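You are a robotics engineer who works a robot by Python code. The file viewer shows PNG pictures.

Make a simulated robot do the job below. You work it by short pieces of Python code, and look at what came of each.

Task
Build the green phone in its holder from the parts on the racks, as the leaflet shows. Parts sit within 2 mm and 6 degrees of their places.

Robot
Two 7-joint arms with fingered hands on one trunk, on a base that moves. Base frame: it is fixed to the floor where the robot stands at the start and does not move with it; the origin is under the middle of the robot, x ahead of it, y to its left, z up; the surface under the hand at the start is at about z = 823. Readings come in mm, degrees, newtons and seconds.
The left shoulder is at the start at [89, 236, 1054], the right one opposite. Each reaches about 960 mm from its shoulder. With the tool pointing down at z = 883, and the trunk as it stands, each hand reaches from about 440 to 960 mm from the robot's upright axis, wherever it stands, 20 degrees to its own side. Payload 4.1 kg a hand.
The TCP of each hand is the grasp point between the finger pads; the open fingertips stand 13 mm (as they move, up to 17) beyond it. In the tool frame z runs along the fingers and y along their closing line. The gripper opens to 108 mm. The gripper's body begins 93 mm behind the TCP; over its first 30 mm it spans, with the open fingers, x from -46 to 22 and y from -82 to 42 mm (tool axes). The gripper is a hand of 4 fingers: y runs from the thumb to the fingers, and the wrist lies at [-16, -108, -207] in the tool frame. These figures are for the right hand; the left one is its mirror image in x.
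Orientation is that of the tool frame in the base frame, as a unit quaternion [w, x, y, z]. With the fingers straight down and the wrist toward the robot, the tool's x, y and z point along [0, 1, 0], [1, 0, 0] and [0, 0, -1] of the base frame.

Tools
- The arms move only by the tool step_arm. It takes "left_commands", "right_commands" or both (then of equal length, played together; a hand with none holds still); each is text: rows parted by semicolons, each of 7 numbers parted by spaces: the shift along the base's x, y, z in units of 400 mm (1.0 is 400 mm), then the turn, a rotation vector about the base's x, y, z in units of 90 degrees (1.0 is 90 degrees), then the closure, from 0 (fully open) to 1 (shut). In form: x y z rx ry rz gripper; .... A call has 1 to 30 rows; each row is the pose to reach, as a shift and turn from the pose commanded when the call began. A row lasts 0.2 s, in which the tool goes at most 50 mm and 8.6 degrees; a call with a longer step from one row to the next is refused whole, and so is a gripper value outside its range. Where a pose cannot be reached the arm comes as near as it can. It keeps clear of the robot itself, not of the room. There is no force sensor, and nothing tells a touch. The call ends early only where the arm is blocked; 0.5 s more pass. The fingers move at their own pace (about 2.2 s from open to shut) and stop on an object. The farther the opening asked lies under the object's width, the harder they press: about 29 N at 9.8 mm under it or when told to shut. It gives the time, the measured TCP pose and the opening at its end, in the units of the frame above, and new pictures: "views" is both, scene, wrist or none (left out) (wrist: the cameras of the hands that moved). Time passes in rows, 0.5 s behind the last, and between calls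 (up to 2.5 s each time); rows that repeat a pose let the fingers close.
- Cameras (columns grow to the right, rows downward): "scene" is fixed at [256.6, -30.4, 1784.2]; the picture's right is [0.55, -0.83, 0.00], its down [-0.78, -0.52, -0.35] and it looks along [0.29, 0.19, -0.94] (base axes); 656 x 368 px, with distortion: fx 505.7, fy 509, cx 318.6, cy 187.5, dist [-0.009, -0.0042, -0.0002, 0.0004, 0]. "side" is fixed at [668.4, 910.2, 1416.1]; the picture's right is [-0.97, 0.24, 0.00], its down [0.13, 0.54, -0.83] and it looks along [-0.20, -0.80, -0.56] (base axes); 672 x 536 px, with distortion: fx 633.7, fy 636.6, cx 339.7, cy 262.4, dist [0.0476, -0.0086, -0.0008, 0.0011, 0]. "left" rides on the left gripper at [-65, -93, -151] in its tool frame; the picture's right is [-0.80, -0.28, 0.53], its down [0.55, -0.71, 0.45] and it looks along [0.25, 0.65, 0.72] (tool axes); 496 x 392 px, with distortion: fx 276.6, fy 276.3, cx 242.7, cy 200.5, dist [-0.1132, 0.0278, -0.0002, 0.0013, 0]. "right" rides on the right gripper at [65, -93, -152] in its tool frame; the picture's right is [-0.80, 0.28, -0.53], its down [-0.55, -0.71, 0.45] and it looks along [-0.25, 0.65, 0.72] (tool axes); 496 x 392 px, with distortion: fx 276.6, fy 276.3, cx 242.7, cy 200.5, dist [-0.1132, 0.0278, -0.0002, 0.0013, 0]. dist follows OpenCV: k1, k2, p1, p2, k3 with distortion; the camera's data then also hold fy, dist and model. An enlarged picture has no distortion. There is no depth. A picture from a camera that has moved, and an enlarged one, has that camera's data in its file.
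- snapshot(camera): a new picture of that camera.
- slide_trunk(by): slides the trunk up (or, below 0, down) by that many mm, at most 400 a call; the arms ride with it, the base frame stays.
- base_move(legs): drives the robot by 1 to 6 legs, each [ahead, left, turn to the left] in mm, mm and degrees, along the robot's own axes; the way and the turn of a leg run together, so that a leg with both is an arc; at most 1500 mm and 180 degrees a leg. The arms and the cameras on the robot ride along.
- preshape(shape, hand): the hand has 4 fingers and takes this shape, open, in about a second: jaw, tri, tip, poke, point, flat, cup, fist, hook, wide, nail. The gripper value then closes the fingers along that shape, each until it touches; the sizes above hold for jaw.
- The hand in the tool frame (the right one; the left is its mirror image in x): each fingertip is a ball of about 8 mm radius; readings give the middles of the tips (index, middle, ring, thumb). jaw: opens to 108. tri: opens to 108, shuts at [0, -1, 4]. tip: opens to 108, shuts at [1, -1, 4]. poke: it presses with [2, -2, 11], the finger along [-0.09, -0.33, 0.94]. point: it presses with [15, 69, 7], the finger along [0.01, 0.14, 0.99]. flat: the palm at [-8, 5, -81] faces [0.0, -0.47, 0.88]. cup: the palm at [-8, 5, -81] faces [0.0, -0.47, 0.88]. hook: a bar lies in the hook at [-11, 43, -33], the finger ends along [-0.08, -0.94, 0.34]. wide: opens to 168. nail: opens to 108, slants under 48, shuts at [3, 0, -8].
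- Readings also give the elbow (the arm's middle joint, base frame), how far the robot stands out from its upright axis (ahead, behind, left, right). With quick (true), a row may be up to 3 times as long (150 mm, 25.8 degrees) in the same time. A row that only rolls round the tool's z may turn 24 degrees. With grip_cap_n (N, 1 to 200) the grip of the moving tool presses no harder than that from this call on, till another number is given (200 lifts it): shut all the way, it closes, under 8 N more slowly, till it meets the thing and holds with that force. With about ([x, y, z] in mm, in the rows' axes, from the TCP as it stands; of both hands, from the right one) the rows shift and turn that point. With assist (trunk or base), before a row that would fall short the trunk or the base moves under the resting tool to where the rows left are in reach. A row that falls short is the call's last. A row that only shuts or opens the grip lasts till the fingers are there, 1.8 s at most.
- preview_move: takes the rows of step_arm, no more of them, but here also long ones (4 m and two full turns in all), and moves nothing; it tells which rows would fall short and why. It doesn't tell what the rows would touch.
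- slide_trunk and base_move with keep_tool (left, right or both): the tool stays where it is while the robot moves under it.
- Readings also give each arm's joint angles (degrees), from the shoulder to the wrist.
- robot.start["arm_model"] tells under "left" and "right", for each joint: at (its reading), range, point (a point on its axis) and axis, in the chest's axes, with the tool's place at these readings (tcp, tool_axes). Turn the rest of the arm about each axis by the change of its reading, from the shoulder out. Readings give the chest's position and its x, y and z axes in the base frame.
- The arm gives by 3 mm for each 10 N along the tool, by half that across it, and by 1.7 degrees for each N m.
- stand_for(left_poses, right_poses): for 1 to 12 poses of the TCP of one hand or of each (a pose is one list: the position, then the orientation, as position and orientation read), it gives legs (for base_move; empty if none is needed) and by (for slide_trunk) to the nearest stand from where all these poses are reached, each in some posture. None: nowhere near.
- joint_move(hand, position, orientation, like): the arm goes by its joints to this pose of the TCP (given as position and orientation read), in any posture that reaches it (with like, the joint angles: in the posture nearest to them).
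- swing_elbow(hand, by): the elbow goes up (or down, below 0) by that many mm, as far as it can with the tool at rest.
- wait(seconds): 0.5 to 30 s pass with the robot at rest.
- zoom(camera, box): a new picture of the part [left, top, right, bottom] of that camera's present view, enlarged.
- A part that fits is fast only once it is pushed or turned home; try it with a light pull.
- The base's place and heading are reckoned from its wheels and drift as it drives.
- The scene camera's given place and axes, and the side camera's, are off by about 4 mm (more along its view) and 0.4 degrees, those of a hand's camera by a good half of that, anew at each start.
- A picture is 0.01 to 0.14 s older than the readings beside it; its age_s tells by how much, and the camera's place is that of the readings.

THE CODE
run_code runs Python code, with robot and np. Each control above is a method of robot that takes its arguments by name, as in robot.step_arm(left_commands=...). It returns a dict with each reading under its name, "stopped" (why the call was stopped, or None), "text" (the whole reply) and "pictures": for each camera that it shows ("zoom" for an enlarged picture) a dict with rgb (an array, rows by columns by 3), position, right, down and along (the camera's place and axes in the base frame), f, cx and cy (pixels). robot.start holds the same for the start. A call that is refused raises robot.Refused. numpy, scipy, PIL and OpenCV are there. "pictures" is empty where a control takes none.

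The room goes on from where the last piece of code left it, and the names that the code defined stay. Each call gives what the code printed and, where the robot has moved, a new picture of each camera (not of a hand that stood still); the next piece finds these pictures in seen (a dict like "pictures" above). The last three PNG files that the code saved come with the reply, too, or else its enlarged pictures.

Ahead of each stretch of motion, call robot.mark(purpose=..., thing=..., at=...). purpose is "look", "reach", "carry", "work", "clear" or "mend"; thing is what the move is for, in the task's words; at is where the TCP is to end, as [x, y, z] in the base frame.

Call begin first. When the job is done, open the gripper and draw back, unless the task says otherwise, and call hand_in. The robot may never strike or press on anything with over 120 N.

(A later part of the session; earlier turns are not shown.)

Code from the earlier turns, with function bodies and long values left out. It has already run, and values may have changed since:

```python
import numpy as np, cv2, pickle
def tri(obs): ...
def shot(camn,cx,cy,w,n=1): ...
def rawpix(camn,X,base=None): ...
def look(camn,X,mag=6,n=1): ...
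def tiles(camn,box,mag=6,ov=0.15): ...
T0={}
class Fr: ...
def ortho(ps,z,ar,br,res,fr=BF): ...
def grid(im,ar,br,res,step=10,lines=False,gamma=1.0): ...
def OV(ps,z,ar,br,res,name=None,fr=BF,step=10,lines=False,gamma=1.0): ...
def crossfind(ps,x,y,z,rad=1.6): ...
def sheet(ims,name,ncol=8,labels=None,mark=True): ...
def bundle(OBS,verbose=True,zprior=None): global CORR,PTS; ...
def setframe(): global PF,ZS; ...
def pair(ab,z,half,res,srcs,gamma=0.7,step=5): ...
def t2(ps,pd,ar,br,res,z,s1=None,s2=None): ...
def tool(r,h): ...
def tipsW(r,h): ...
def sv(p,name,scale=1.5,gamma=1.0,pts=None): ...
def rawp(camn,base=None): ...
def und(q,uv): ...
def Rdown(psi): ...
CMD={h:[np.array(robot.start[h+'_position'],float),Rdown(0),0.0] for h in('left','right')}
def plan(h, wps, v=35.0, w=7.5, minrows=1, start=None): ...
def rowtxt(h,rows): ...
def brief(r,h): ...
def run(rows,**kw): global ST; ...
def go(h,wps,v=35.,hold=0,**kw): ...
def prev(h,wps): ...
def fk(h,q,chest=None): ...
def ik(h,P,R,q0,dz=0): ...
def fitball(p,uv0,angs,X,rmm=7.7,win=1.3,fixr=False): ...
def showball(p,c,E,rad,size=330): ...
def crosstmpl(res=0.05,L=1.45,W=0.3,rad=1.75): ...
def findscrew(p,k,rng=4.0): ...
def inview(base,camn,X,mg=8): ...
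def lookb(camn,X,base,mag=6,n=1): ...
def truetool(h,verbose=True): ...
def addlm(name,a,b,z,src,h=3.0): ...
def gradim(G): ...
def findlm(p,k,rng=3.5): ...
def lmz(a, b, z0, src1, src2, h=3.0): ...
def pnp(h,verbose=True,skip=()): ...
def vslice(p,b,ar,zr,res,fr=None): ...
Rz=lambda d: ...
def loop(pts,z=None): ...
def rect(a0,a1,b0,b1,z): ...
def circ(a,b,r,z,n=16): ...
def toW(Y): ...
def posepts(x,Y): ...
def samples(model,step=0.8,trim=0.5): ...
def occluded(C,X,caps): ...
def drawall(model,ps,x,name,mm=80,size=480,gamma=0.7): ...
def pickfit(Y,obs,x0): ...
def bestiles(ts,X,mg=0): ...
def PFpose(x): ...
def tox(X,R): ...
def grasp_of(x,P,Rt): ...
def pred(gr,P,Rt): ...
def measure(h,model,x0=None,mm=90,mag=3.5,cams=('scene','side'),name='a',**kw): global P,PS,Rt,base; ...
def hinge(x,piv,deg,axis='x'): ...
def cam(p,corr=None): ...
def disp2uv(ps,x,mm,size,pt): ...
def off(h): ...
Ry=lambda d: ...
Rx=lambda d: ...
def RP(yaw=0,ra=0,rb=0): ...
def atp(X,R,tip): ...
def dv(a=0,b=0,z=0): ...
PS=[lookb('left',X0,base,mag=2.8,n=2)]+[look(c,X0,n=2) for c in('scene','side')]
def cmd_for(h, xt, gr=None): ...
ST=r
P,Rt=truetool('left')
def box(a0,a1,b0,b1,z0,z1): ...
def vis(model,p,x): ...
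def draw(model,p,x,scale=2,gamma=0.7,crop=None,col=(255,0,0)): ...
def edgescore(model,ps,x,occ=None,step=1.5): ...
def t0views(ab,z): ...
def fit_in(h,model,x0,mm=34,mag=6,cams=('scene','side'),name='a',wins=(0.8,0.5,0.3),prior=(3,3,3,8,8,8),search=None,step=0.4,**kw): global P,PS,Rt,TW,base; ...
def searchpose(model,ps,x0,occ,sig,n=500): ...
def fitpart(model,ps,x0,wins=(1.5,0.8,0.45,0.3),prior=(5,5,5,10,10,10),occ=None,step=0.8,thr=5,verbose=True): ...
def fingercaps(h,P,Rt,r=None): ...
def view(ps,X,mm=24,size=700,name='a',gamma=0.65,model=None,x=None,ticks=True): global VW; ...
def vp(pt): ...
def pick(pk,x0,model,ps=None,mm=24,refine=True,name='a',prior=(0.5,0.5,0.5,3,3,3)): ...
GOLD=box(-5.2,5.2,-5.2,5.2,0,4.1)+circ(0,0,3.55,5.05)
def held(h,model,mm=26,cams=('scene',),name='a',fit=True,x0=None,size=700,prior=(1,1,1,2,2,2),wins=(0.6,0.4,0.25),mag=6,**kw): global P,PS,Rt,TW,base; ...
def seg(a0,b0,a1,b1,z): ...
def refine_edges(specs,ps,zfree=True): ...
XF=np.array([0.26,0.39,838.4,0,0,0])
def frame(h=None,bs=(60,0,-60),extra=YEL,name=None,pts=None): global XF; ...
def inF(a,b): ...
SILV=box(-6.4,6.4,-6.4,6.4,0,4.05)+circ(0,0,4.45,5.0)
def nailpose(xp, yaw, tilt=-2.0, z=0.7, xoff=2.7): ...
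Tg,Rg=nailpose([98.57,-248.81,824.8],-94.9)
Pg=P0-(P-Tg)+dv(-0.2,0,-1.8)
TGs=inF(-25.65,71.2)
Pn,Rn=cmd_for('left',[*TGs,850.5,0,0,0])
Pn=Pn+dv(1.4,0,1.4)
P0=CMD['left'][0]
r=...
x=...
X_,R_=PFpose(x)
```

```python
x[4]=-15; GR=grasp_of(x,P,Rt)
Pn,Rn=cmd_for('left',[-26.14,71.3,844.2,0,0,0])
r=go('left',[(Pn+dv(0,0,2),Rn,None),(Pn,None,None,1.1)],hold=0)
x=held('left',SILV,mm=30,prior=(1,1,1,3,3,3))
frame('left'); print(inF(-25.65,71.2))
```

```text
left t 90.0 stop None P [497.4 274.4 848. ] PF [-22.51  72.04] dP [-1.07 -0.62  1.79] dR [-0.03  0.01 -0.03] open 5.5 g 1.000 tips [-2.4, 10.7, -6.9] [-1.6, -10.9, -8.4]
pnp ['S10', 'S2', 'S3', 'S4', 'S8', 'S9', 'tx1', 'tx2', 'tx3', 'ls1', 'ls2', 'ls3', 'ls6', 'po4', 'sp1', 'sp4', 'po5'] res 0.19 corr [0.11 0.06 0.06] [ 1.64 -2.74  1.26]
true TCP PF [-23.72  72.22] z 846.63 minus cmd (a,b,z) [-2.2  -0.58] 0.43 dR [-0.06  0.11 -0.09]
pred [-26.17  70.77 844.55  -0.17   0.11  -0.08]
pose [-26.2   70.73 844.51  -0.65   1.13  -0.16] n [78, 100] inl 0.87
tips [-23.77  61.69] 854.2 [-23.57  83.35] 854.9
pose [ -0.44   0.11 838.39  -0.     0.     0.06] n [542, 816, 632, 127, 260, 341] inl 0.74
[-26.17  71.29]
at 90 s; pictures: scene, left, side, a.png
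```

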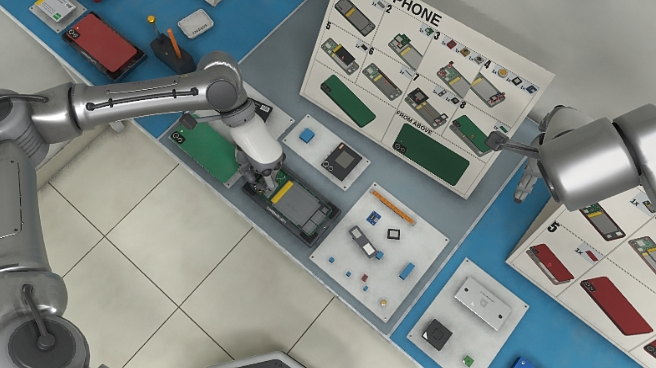

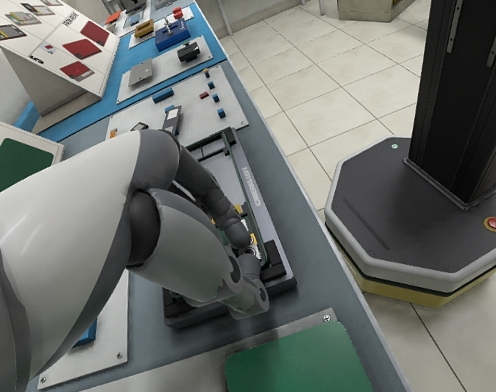

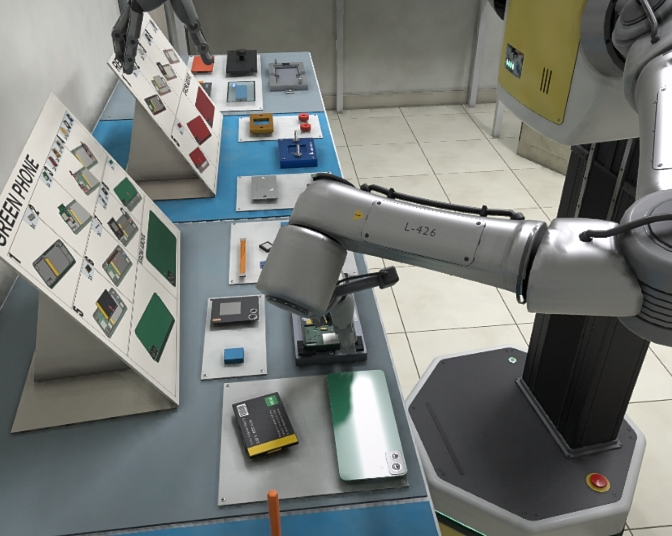

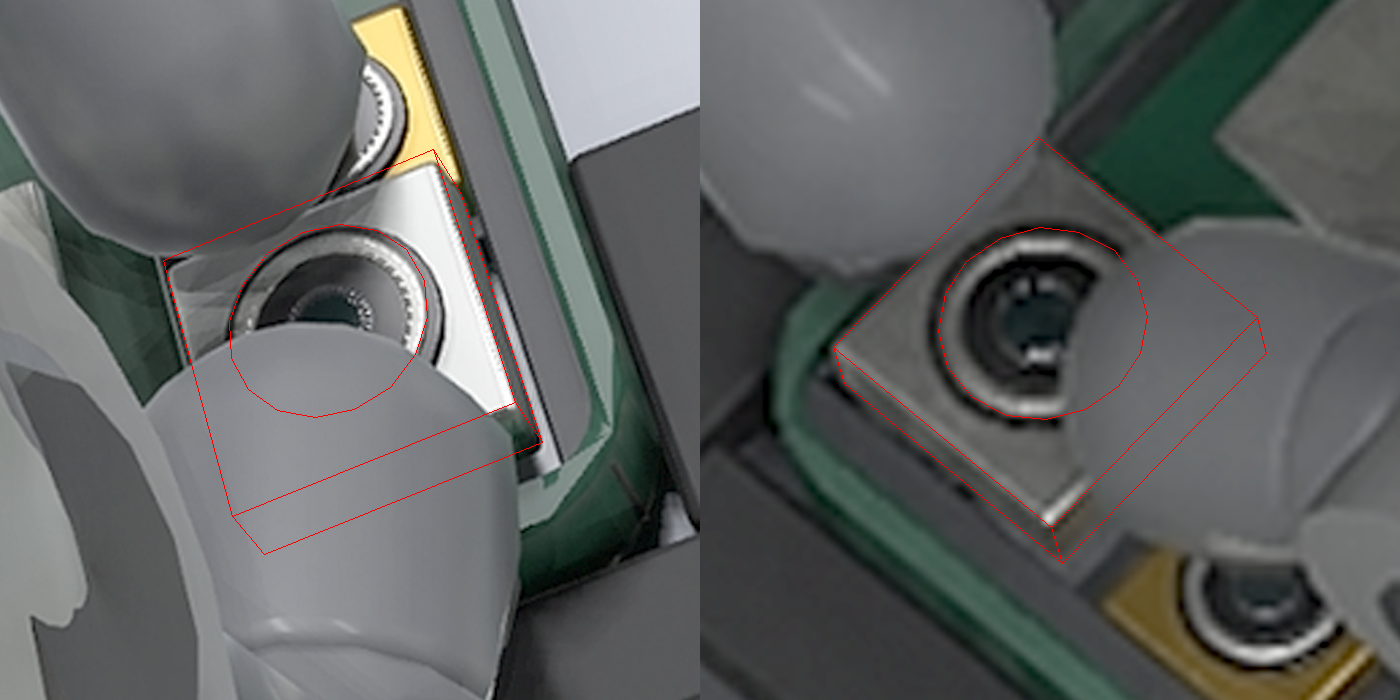

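```python
x=pick([((-6.25,-6.25,4.05),(441,163)),((-6.25,6.25,4.05),(517,410)),((6.25,-6.25,4.05),(168,265)),((-6.25,6.25,0),(540,447)),((0,0,5.0),(333,322)),((-6.25,6.25,4.05),(836,345)),((-6.25,-6.25,4.05),(1047,525)),((0,0,5.0),(1033,323))],x,SILV,mm=30,refine=False)
```

```text
picked [-26.11  71.05 844.5    0.06  -1.75  -0.19] res 0.16
at 90 s; pictures: a.png
```

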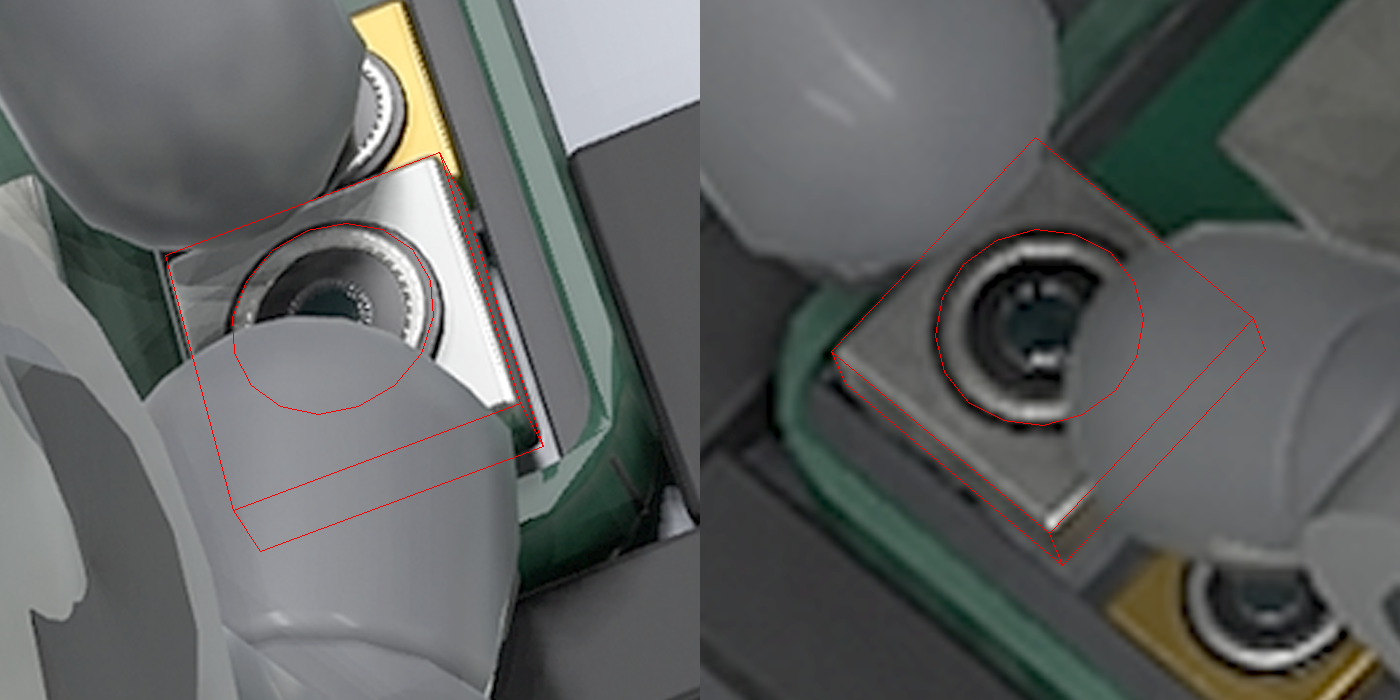

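```python
P0=CMD['left'][0]
robot.mark(purpose='clear',thing='silver camera',at=[float(v) for v in P0+dv(1.5,0,7)])
r=go('left',[(None,None,0.88),(P0+dv(1.5,0,7),None,0.86,4)],hold=0)
x=held('left',SILV,x0=[-26.15,71.3,838.45,0,0,0],prior=(1,1,1,3,3,3),mm=30)
```

```text
left t 91.6 stop None P [497.8 274.8 854.6] PF [-22.16  72.49] dP [-2.16 -0.03  1.39] dR [-0.03  0.01 -0.03] open 13.7 g 0.860 tips [-2.0, 16.0, -7.4] [-1.3, -16.3, -8.0]
pnp ['S10', 'S2', 'S3', 'S4', 'S8', 'S9', 'tx1', 'tx2', 'tx3', 'ls1', 'ls2', 'ls3', 'ls6', 'po4', 'sp2', 'po5'] res 0.15 corr [ 0.11  0.05 -0.02] [ 1.1  -1.09  1.08]
true TCP PF [-22.8   72.23] z 853.26 minus cmd (a,b,z) [-2.78 -0.57] 0.06 dR [ 0.    0.05 -0.04]
pred [-26.15  71.3  838.45   0.     0.     0.  ]
pose [-26.02  71.52 838.98   1.87   3.2    1.25] n [101, 131] inl 0.84
tips [-22.1   56.43] 861.3 [-22.73  88.74] 860.9
at 92 s; pictures: scene, left, side, a.png
```

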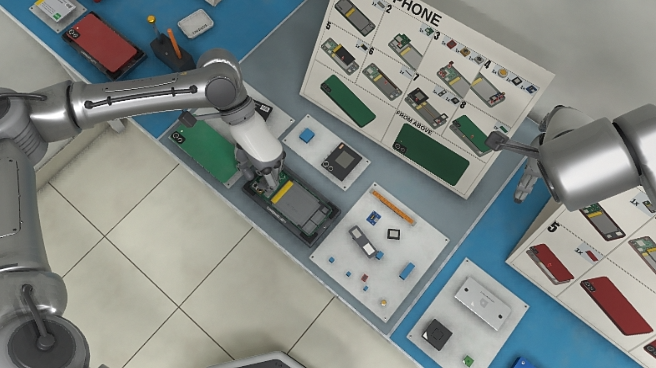

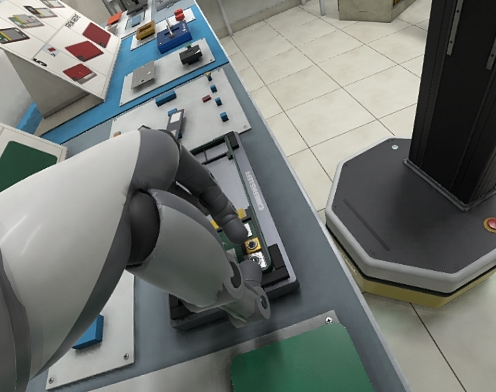

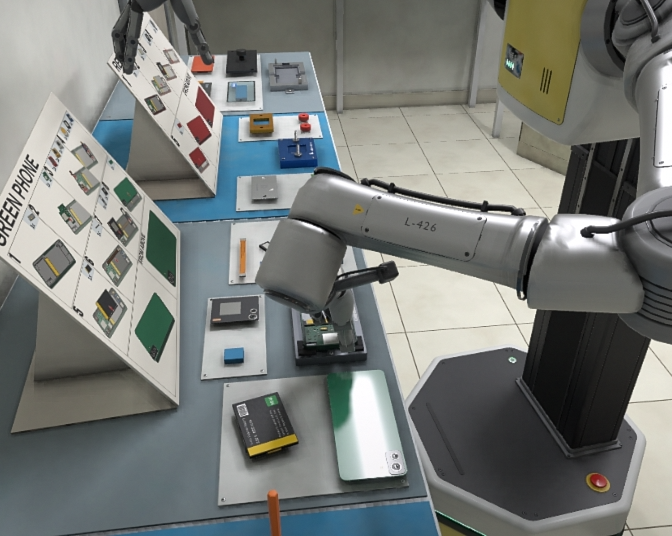

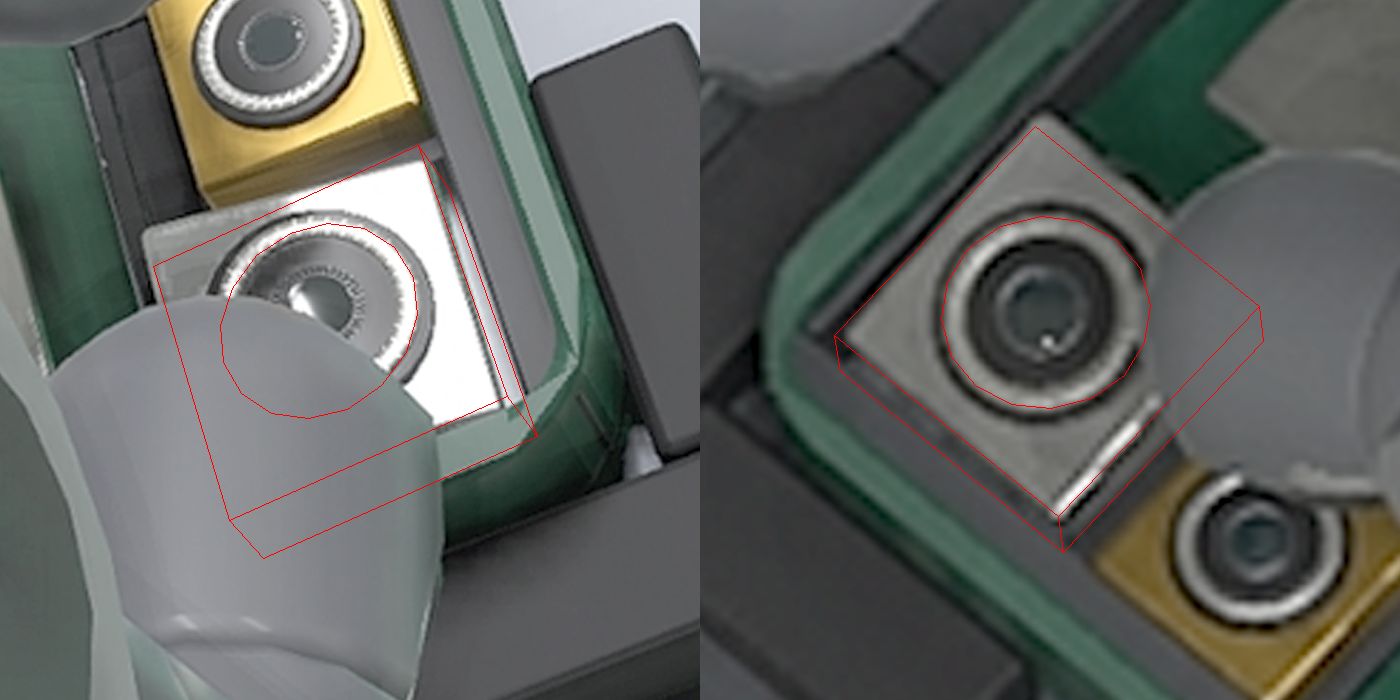

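```python
x=pick([((-6.25,-6.25,4.05),(425,160)),((6.25,-6.25,4.05),(143,230)),((0,0,5.0),(317,305)),((6.25,6.25,4.05),(1033,110)),((-6.25,6.25,4.05),(845,333)),((-6.25,-6.25,4.05),(1057,517)),((0,0,5.0),(1041,308))],x,SILV,mm=30,refine=False)
print(posepts(x,np.array([[6.4,0,0],[-6.4,0,0]]))[:,2],PF.l(posepts(x,np.array([[6.4,0,0],[-6.4,0,0]]))))
frame('left'); print(inF(-25.65,71.2),inF(-18.8,71.2))
```

```text
picked [-24.87  71.46 840.16   2.29 -13.2   -1.12] res 0.08
[841.62 838.7 ] [[-18.64  71.34]
 [-31.1   71.58]]
pose [ -0.44   0.09 838.39  -0.     0.     0.07] n [559, 831, 632, 129, 262, 340] inl 0.73
[-26.18  71.25] [-19.33  71.26]
at 92 s; pictures: a.png
```

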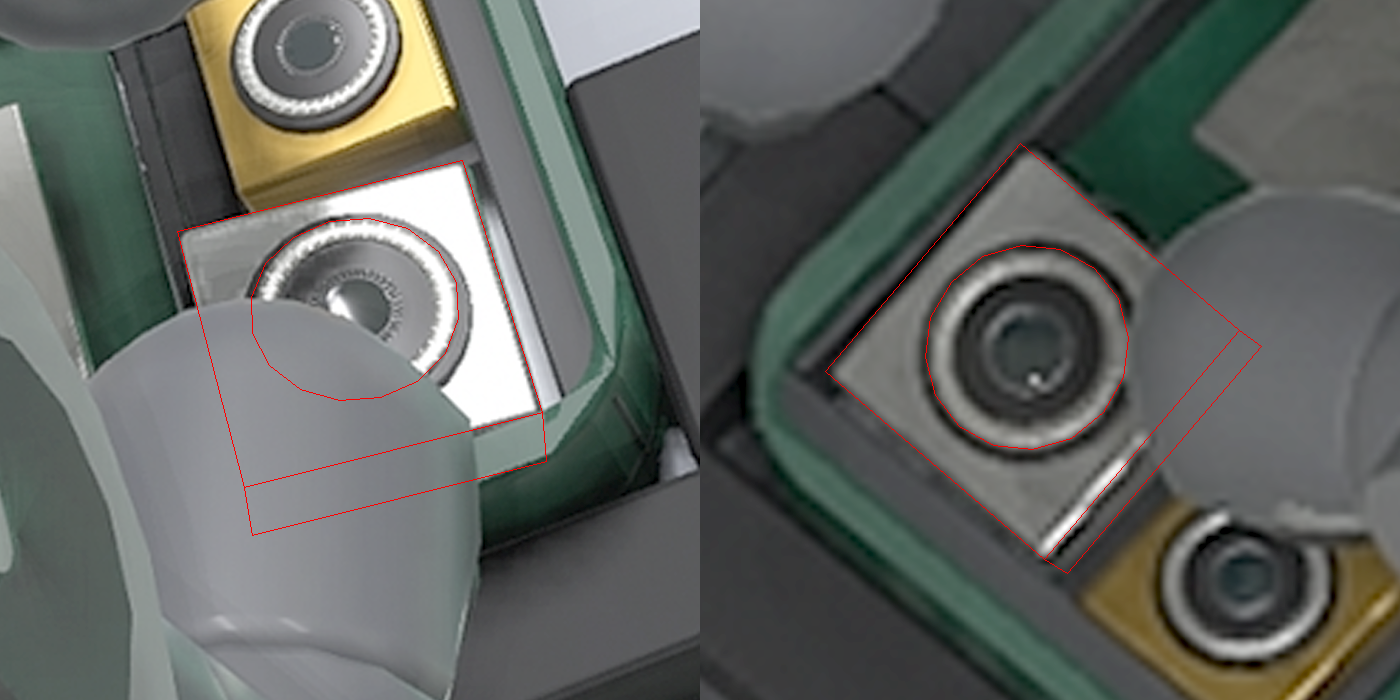

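```python
P0=CMD['left'][0]
robot.mark(purpose='mend',thing='silver camera',at=[float(v) for v in P0+dv(5.6,13.6,-11)])
r=go('left',[(P0+dv(10.5,13.6,-1),None,None,9),(P0+dv(10.8,13.6,-11),None,None,4),(P0+dv(5.6,13.6,-11),None,None,1.4)],hold=0)
x=held('left',SILV,x0=[-26.15,71.3,838.45,0,0,0],fit=False,mm=30)
```

```text
left t 93.6 stop None P [507.1 288.  843.4] PF [-14.61  86.76] dP [-0.13  0.39  1.19] dR [-0.03  0.01 -0.03] open 13.9 g 0.860 tips [-2.0, 16.0, -7.4] [-1.3, -16.3, -8.0]
pnp ['S1', 'S10', 'S2', 'S4', 'S8', 'S9', 'tx1', 'tx2', 'tx3', 'ls1', 'ls3', 'ls4', 'ls5', 'ls6', 'pc2'] res 0.23 corr [ 0.02  0.13 -0.06] [ 0.55 -2.61  1.81]
true TCP PF [-15.85  85.91] z 842.80 minus cmd (a,b,z) [-1.42 -0.49] 0.59 dR [-0.01  0.08 -0.07]
pred [-26.15  71.3  838.45   0.     0.     0.  ]
tips [-15.14  70.12] 850.9 [-15.76 102.42] 850.5
at 94 s; pictures: scene, left, side, a.png
```

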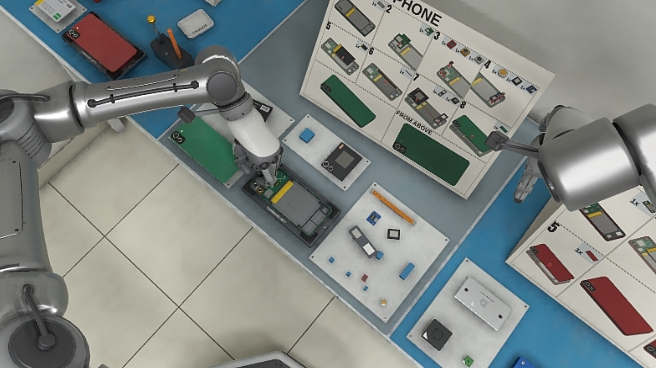

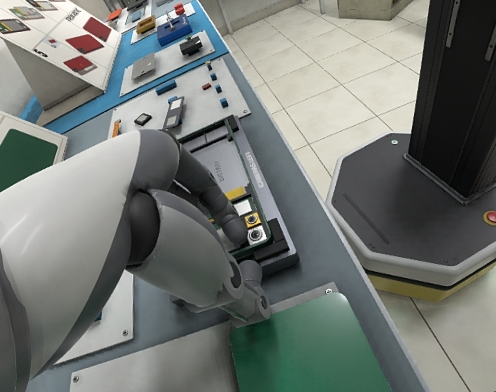

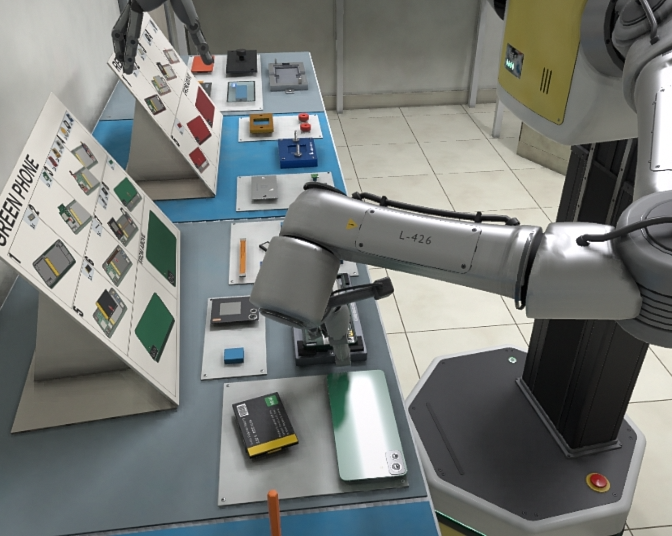

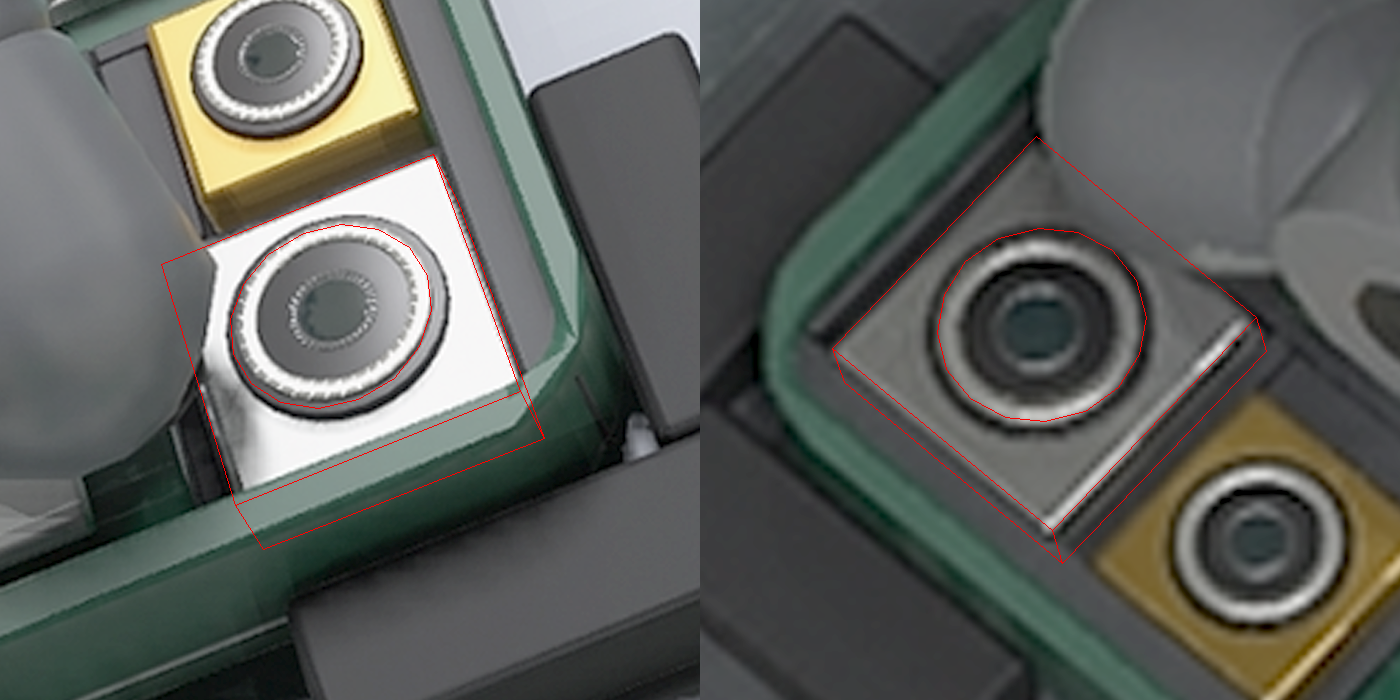

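```python
P0=CMD['left'][0]
def rel(x): return np.r_[(Rz(-XF[5])@np.r_[x[:2]-XF[:2],0])[:2],x[2]-838.4,x[3],x[4],x[5]-XF[5]]
def tops(model): return [s for s in model if len(s)==2 or s[2] is None]
frame('left')
xs=fitpart(tops(SILV),PS,[-26.3,71.3,838.45,0,0,0],wins=(0.5,0.3),prior=(1,1,1,1,1,3),step=0.4,occ=fingercaps('left',P,Rt)); print('silver before',rel(xs))
xg=fitpart(tops(GOLD),PS,[-27.3,57.5,838.45,0,0,0],wins=(0.5,0.3),prior=(1,1,1,1,1,3),step=0.4,occ=fingercaps('left',P,Rt)); print('gold before',rel(xg))
robot.mark(purpose='work',thing='silver camera',at=[float(v) for v in P0+dv(-9,-1,1)])
# index centre now (-15.1,70.1,850.9); its nail is about 9 mm lower, the lens top is at 843.45
r=go('left',[(P0+dv(0.5,0,5),None,None,3),(P0+dv(-8.8,-1,5),None,None,5),(P0+dv(-8.8,-1,-0.8),None,None,2)],hold=0)
base=pnp('left');P,Rt=truetool('left');TW=P+np.array(r['left_fingertips'])@Rt.T; print(PF.l(TW[0]),TW[0,2])
PS=[lookb('left',PF.w(-26,65,843),base,mag=5,n=2),look('scene',PF.w(-26,65,843),n=3)]; view(PS,PF.w(-26,65,843),mm=45)
```

```text
pose [ -0.5    0.14 838.4    0.    -0.     0.13] n [539, 813, 632, 194, 256, 395] inl 0.71
pose [-26.24  71.26 838.45   0.86  -0.39   0.02] n [106, 99] inl 0.79
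silver before [-25.57  71.18   0.05   0.86  -0.39  -0.11]
pose [-27.34  57.48 838.27   0.11   0.19   0.07] n [81, 108] inl 0.92
gold before [-26.7   57.4   -0.13   0.11   0.19  -0.07]
left t 95.5 stop None P [497.3 285.1 843.6] PF [-23.96  82.64] dP [-1.08 -2.64  2.19] dR [-0.03  0.01 -0.03] open 14.2 g 0.860 tips [-2.8, 14.8, -7.8] [-1.3, -16.3, -8.0]
pnp ['S1', 'S2', 'S4', 'S9', 'tx1', 'tx2', 'tx3'] res 0.09 corr [ 0.15  0.17 -0.04] [ 0.81 -3.06  0.4 ]
true TCP PF [-25.25  84.22] z 843.33 minus cmd (a,b,z) [-2.02 -1.18] 1.93 dR [-0.05  0.03 -0.04]
[-25.27  69.62] 851.9648767322966
at 95 s; pictures: scene, left, side, a.png
```

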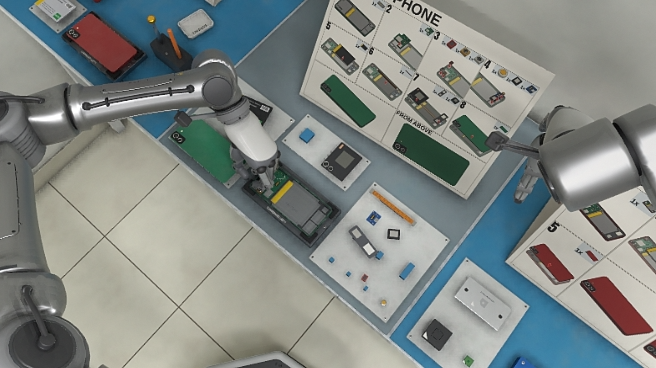

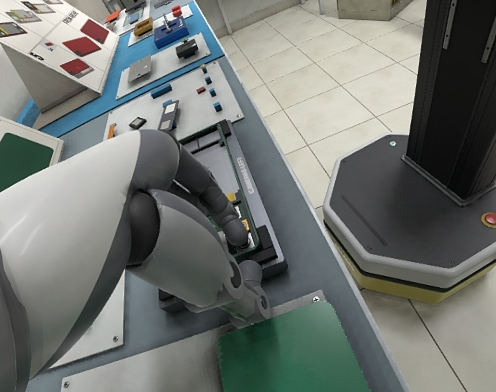

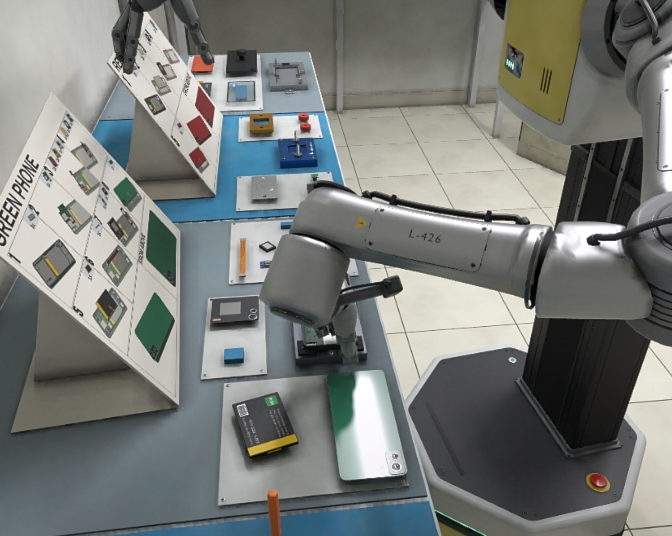

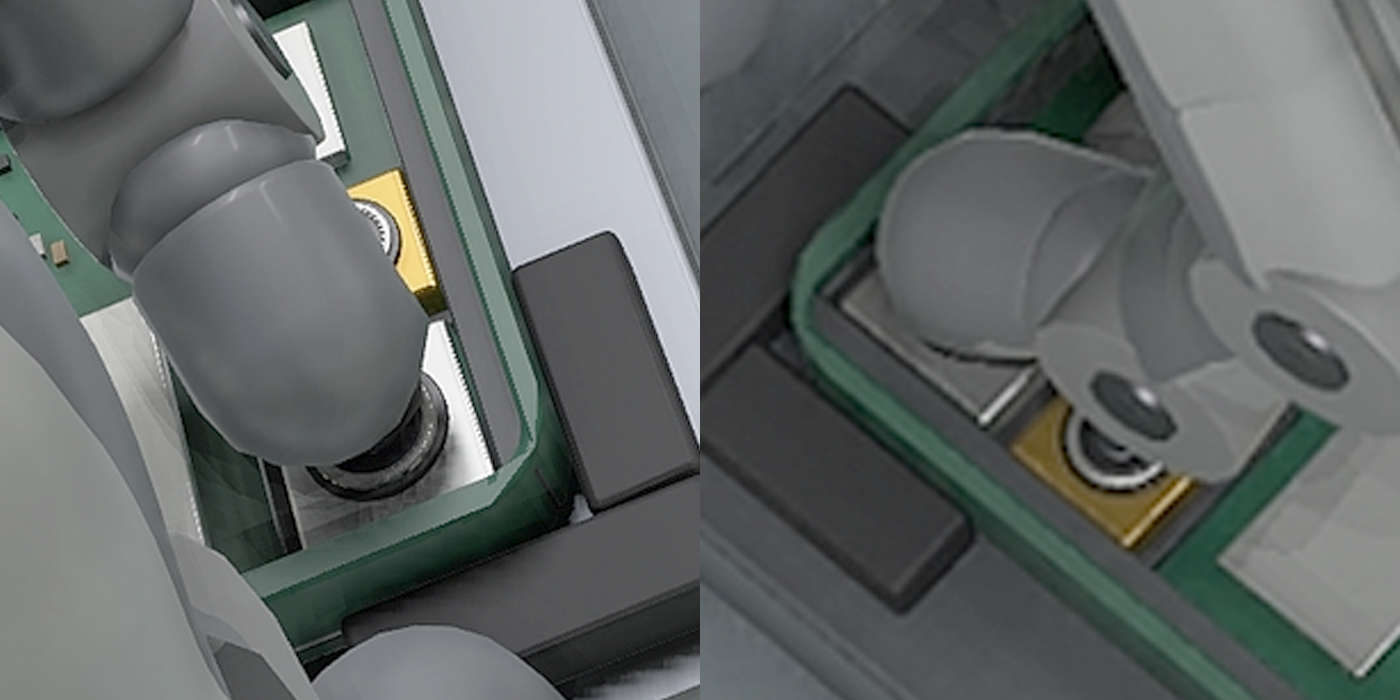

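```python
P0=CMD['left'][0]
robot.mark(purpose='work',thing='gold camera',at=[float(v) for v in P0+dv(-0.8,-9,0)])
r=go('left',[(P0+dv(0,0,5),None,None,5),(P0+dv(-0.8,-9,5),None,0.80,5),(P0+dv(-0.8,-9,-0.4),None,None,2)],hold=0)
base=pnp('left');P,Rt=truetool('left');TW=P+np.array(r['left_fingertips'])@Rt.T; print(PF.l(TW[0]),TW[0,2])
RED=box(-6.1,6.1,-4.5,4.5,0,3.65)+rect(-4.3,4.3,-2.75,2.75,3.7)
def nailpose(xp,yaw,tilt=-2.0,z=0.7,roll=0.0,xoff=2.7):
    R=Rz(PF.ang+yaw)@Ry(tilt)@Rx(-roll)@Rdown(0)
    return PF.w(xp[0],xp[1],xp[2]+z)+R@np.array([xoff,-0.7,0]),R
Tg,Rg=nailpose([-25.12,-209.76,824.8],-90+8.05)
print(Rg[:,2])
# clearance of the posts round the red part, in the pinch's axes (x across, y toward the index)
for nm,(a,b) in dict(post_red=(-40,-224),post_gold=(-40,-182),motor=(-40,-266),post_spk=(27,-205)).items(): print(nm,((PF.w(a,b,824.8)-PF.w(-25.12,-209.76,824.8))@Rg)[:2])
OV(T0['scene'],833.6,[-55,0],[-245,-170],0.1,'a',fr=PF,step=5)
```

```text
left t 97.0 stop None P [495.2 277.3 844.6] PF [-25.06  74.64] dP [-1.24 -1.61  3.59] dR [-0.05 -0.12 -0.14] open 22.2 g 0.800 tips [-1.9, 17.9, -8.2] [-0.7, -19.1, -9.3]
pnp ['S10', 'S2', 'S4', 'S8', 'S9', 'tx1', 'tx2', 'tx3', 'ls1', 'ls2', 'ls3', 'ls6', 'po4', 'sp1', 'sp3', 'sp4', 'po5'] res 0.15 corr [ 0.05  0.09 -0.02] [ 1.1  -1.22  0.45]
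true TCP PF [-25.86  75.27] z 842.72 minus cmd (a,b,z) [-1.84 -1.13] 1.71 dR [-0.11  0.03 -0.07]
[-24.78  57.63] 851.5967809912697
[ 0.   -0.03 -1.  ]
post_red [-16.73  12.01]
post_gold [-10.85 -29.55]
motor [-22.61  53.57]
post_spk [52.27  2.58]
at 97 s; pictures: scene, left, side, a.png
```

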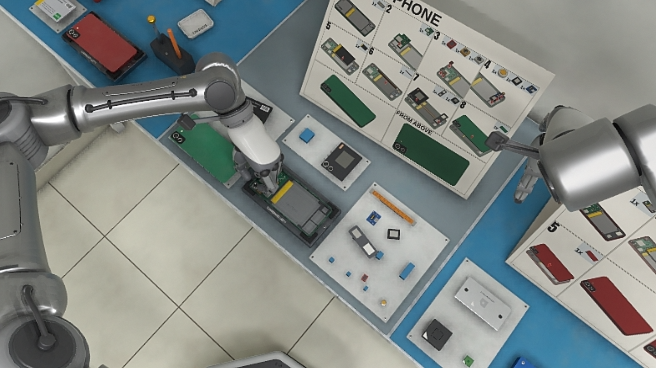

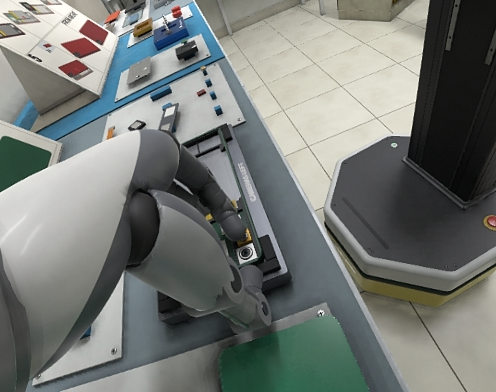

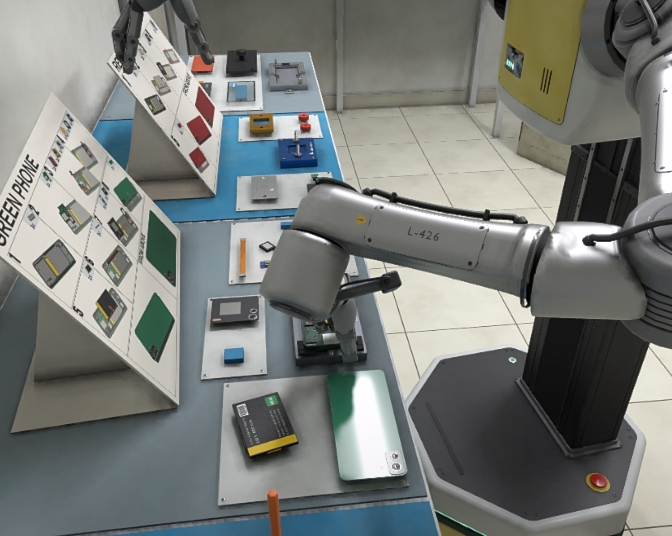

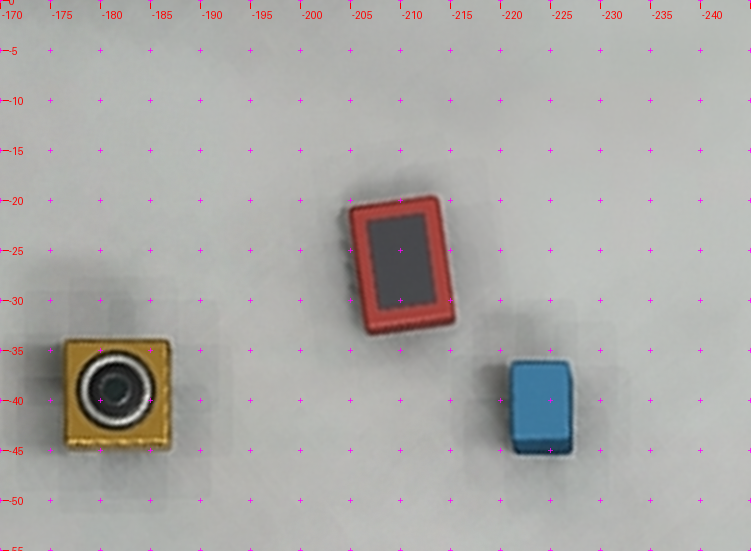

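```python
Tg,Rg=nailpose([-25.12,-209.76,824.8],-90+8.05,tilt=-1.5,z=0.0,roll=14,xoff=2.4)
robot.mark(purpose='reach',thing='red part',at=[float(v) for v in Tg])
o=dv(-1.8,-0.5,0.8); P0=CMD['left'][0]
r=go('left',[(P0+dv(0,0,10),None,None,10),(P0+dv(2,-12,26),None,0.85,20),(Tg-o+dv(0,40,48),Rg,0.90,40),(Tg-o+dv(0,5,22),None,None,24),(Tg-o+dv(0,0,9),None,None,8)],hold=1)
x=held('left',RED,x0=[-25.12,-209.76,824.8,0,0,8.05],prior=(1,1,1,1,1,1),mm=40)
print('TCP error',(P-Tg)@Rz(PF.ang))
```

```text
left t 100.7 stop None P [464.1  -2.5 834.3] PF [ -20.49 -206.85] dP [0.8  1.32 1.9 ] dR [ 0.08  0.15 -0.14] open 10.2 g 0.900 tips [-2.2, 13.1, -7.2] [-0.5, -14.1, -9.5]
pnp ['S10', 'ls1', 'ls6', 'sp2', 'sp3', 'sp4', 'pc1', 'po5'] res 0.23 corr [ 0.06  0.04 -0.03] [ 0.05 -2.51  0.75]
true TCP PF [ -21.81 -207.67] z 832.58 minus cmd (a,b,z) [-0.7   0.59] 0.18 dR [-0.05  0.24 -0.07]
pred [ -25.12 -209.76  824.8     0.      0.      8.05]
pose [ -25.48 -209.69  825.69    0.26    0.01    8.44] n [146, 165] inl 0.72
tips [ -20.38 -220.48] 840.5 [ -21.97 -193.2 ] 841.5
TCP error [1.1  1.09 8.38]
at 101 s; pictures: scene, left, side, a.png
```

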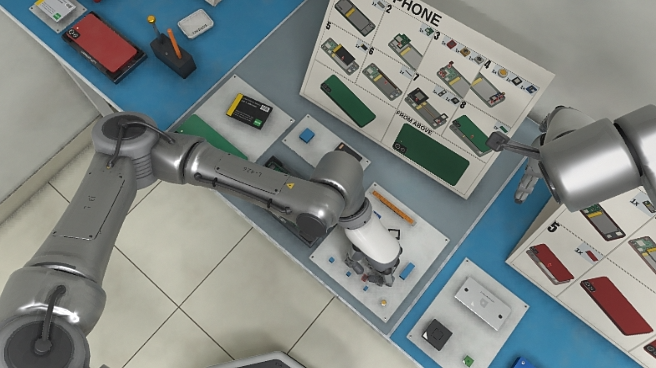

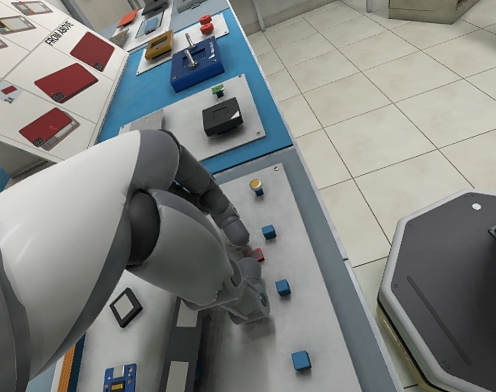

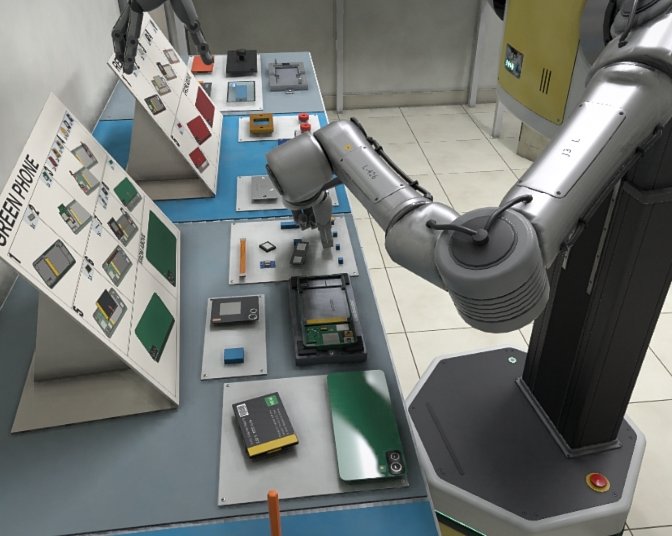

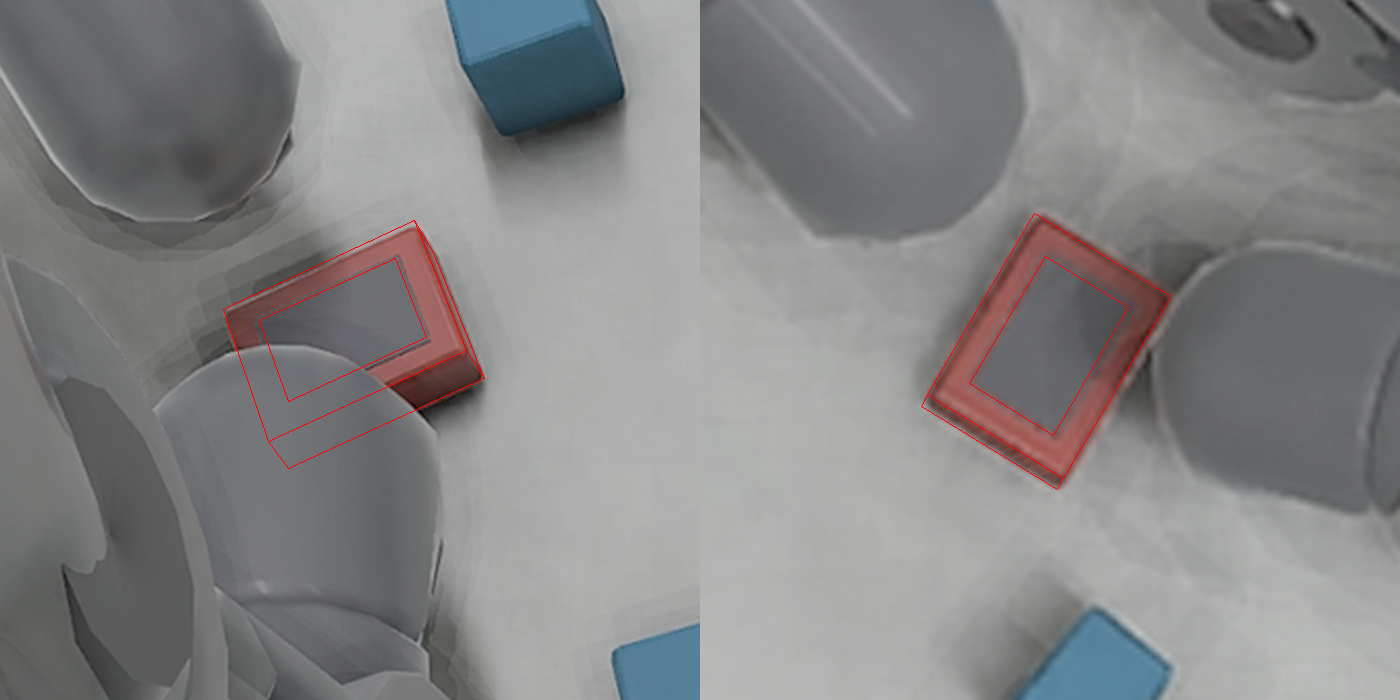

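```python
XR=np.array([-25.12,-209.76,824.8,0,0,8.05])
Pg=CMD['left'][0]-(P-Tg)+dv(0,0,-1.8)
robot.mark(purpose='reach',thing='red part',at=[float(v) for v in Tg])
go('left',[(Pg+dv(0,0,4.5),None,None,3.5),(Pg,None,None,2.3),(None,None,None),(None,None,1.0)],hold=1,grip_cap_n=5)
print(ST['left_opening'] if 'left_opening' in ST else ST['text'])
x=held('left',RED,x0=XR)
print(x)
```

```text
left t 102.7 stop None P [461.3  -4.9 825.5] PF [ -22.96 -209.58] dP [-0.78 -0.14  3.28] dR [-0.04  0.14 -0.13] open 7.5 g 1.000 tips [-3.6, 9.8, -7.5] [-2.1, -10.5, -10.1]
7.5
pnp ['S10', 'ls1', 'ls6', 'po1', 'sp2', 'sp3', 'sp4', 'pc1', 'po5'] res 0.17 corr [ 0.13  0.06 -0.  ] [ 0.21 -1.98  2.05]
true TCP PF [ -22.41 -208.59] z 824.26 minus cmd (a,b,z) [-0.2   0.76] 2.04 dR [-0.09  0.15 -0.05]
pred [ -25.12 -209.76  824.8     0.      0.      8.05]
pose [ -25.68 -209.59  825.91   -0.5    -0.31    7.34] n [102, 108] inl 0.86
tips [ -22.71 -218.3 ] 832.7 [ -23.48 -197.85] 834.3
[ -25.68 -209.59  825.91   -0.5    -0.31    7.34]
at 103 s; pictures: scene, left, side, a.png
```

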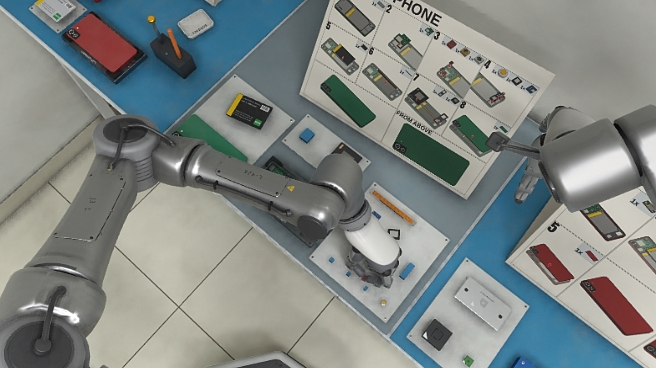

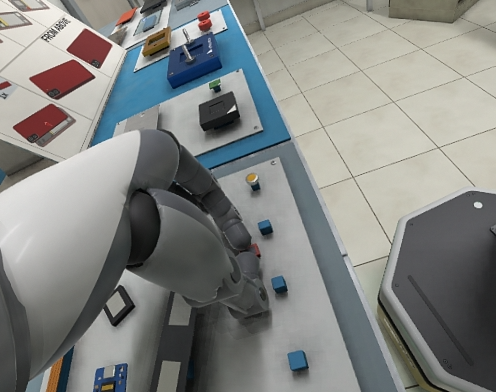

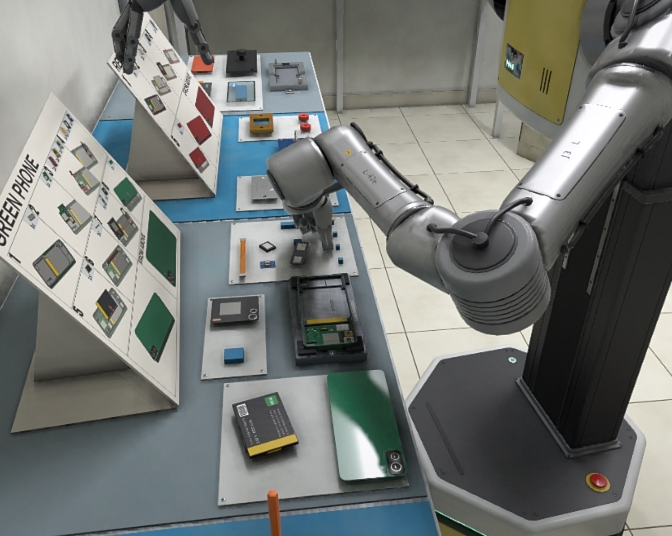

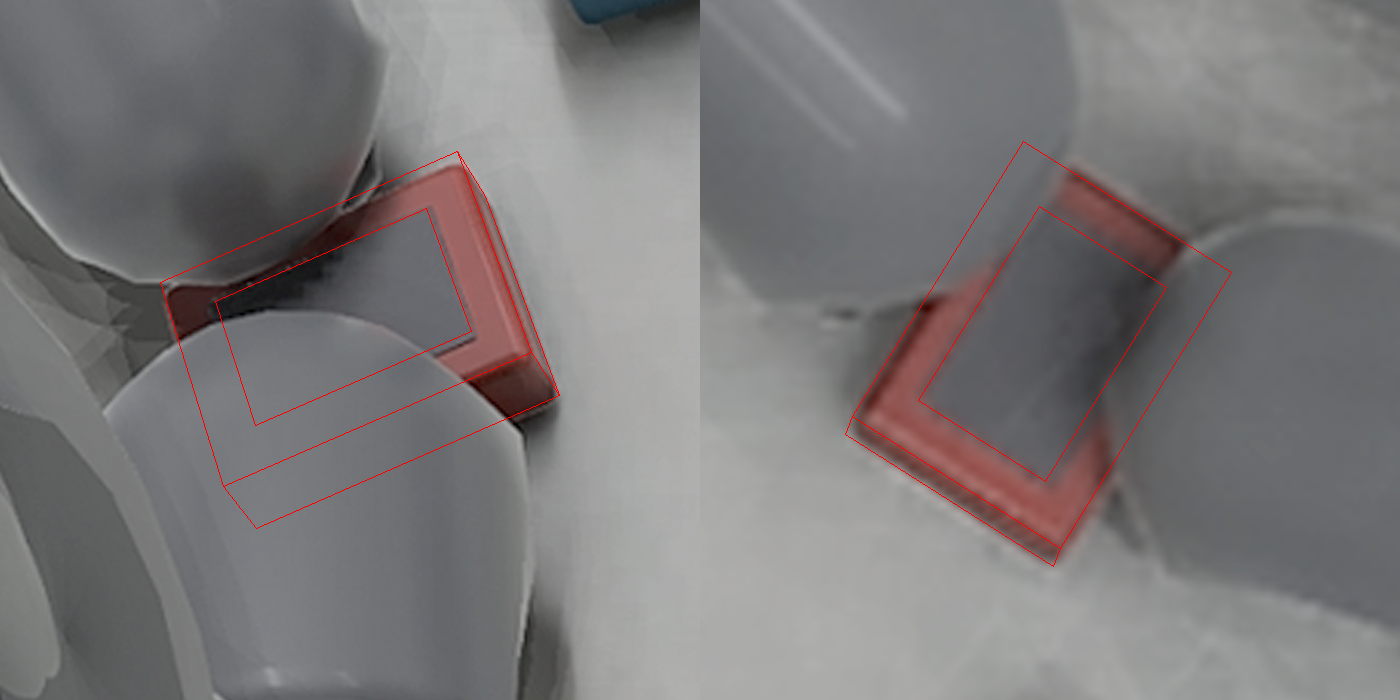

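```python
GR=grasp_of(x,P,Rt)
ab=inF(25.85,73.1)
Pn,Rn=cmd_for('left',[ab[0],ab[1],851.0,0,0,XF[5]])
Pn=Pn+dv(0,0,1.5)
P0=CMD['left'][0]
robot.mark(purpose='carry',thing='red part',at=[float(v) for v in Pn+dv(0,0,-5)])
go('left',[(P0+dv(0,0,26),None,None,8),(P0+0.15*(Pn-P0)*[1,1,0]+dv(0,0,40),None,None,25),(Pn+dv(-2,-25,14),Rn,None,40),(Pn+dv(0,0,4),None,None,15),(Pn,None,None,4)],hold=1)
x=held('left',RED,cams=('scene','side'))
frame('left')
print(rel(x),XF)
```

```text
left t 106.8 stop None P [546.9 267.6 850.9] PF [27.45 71.56] dP [-1.48 -1.4   2.1 ] dR [-0.15  0.15 -0.03] open 2.9 g 1.000 tips [-2.8, 8.4, -6.6] [-1.6, -10.2, -8.8]
pnp ['S10', 'S2', 'S3', 'S4', 'S9', 'tx1', 'tx2', 'tx3', 'ls1', 'ls2', 'ls3', 'ls4', 'ls5', 'ls6', 'H1', 'po4', 'sp1', 'sp3', 'sp4', 'po5'] res 0.20 corr [-0.03  0.07  0.  ] [ 2.02 -1.69  0.16]
true TCP PF [26.05 73.02] z 849.75 minus cmd (a,b,z) [-2.7  -0.12] 0.95 dR [-0.2   0.13 -0.03]
pred [ 22.68  72.43 851.41  -0.13  -0.04   0.15]
pose [ 22.67  72.63 851.37  -0.31   0.84   1.29] n [67, 59, 17] inl 0.74
tips [25.1  64.76] 857.0 [26.54 83.41] 858.5
pose [ -0.44   0.24 838.38  -0.01  -0.     0.07] n [600, 850, 632, 298, 338, 505] inl 0.84
[23.19 72.36 12.97 -0.31  0.84  1.22] [ -0.44   0.24 838.38  -0.01  -0.     0.07]
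at 107 s; pictures: scene, left, side
```

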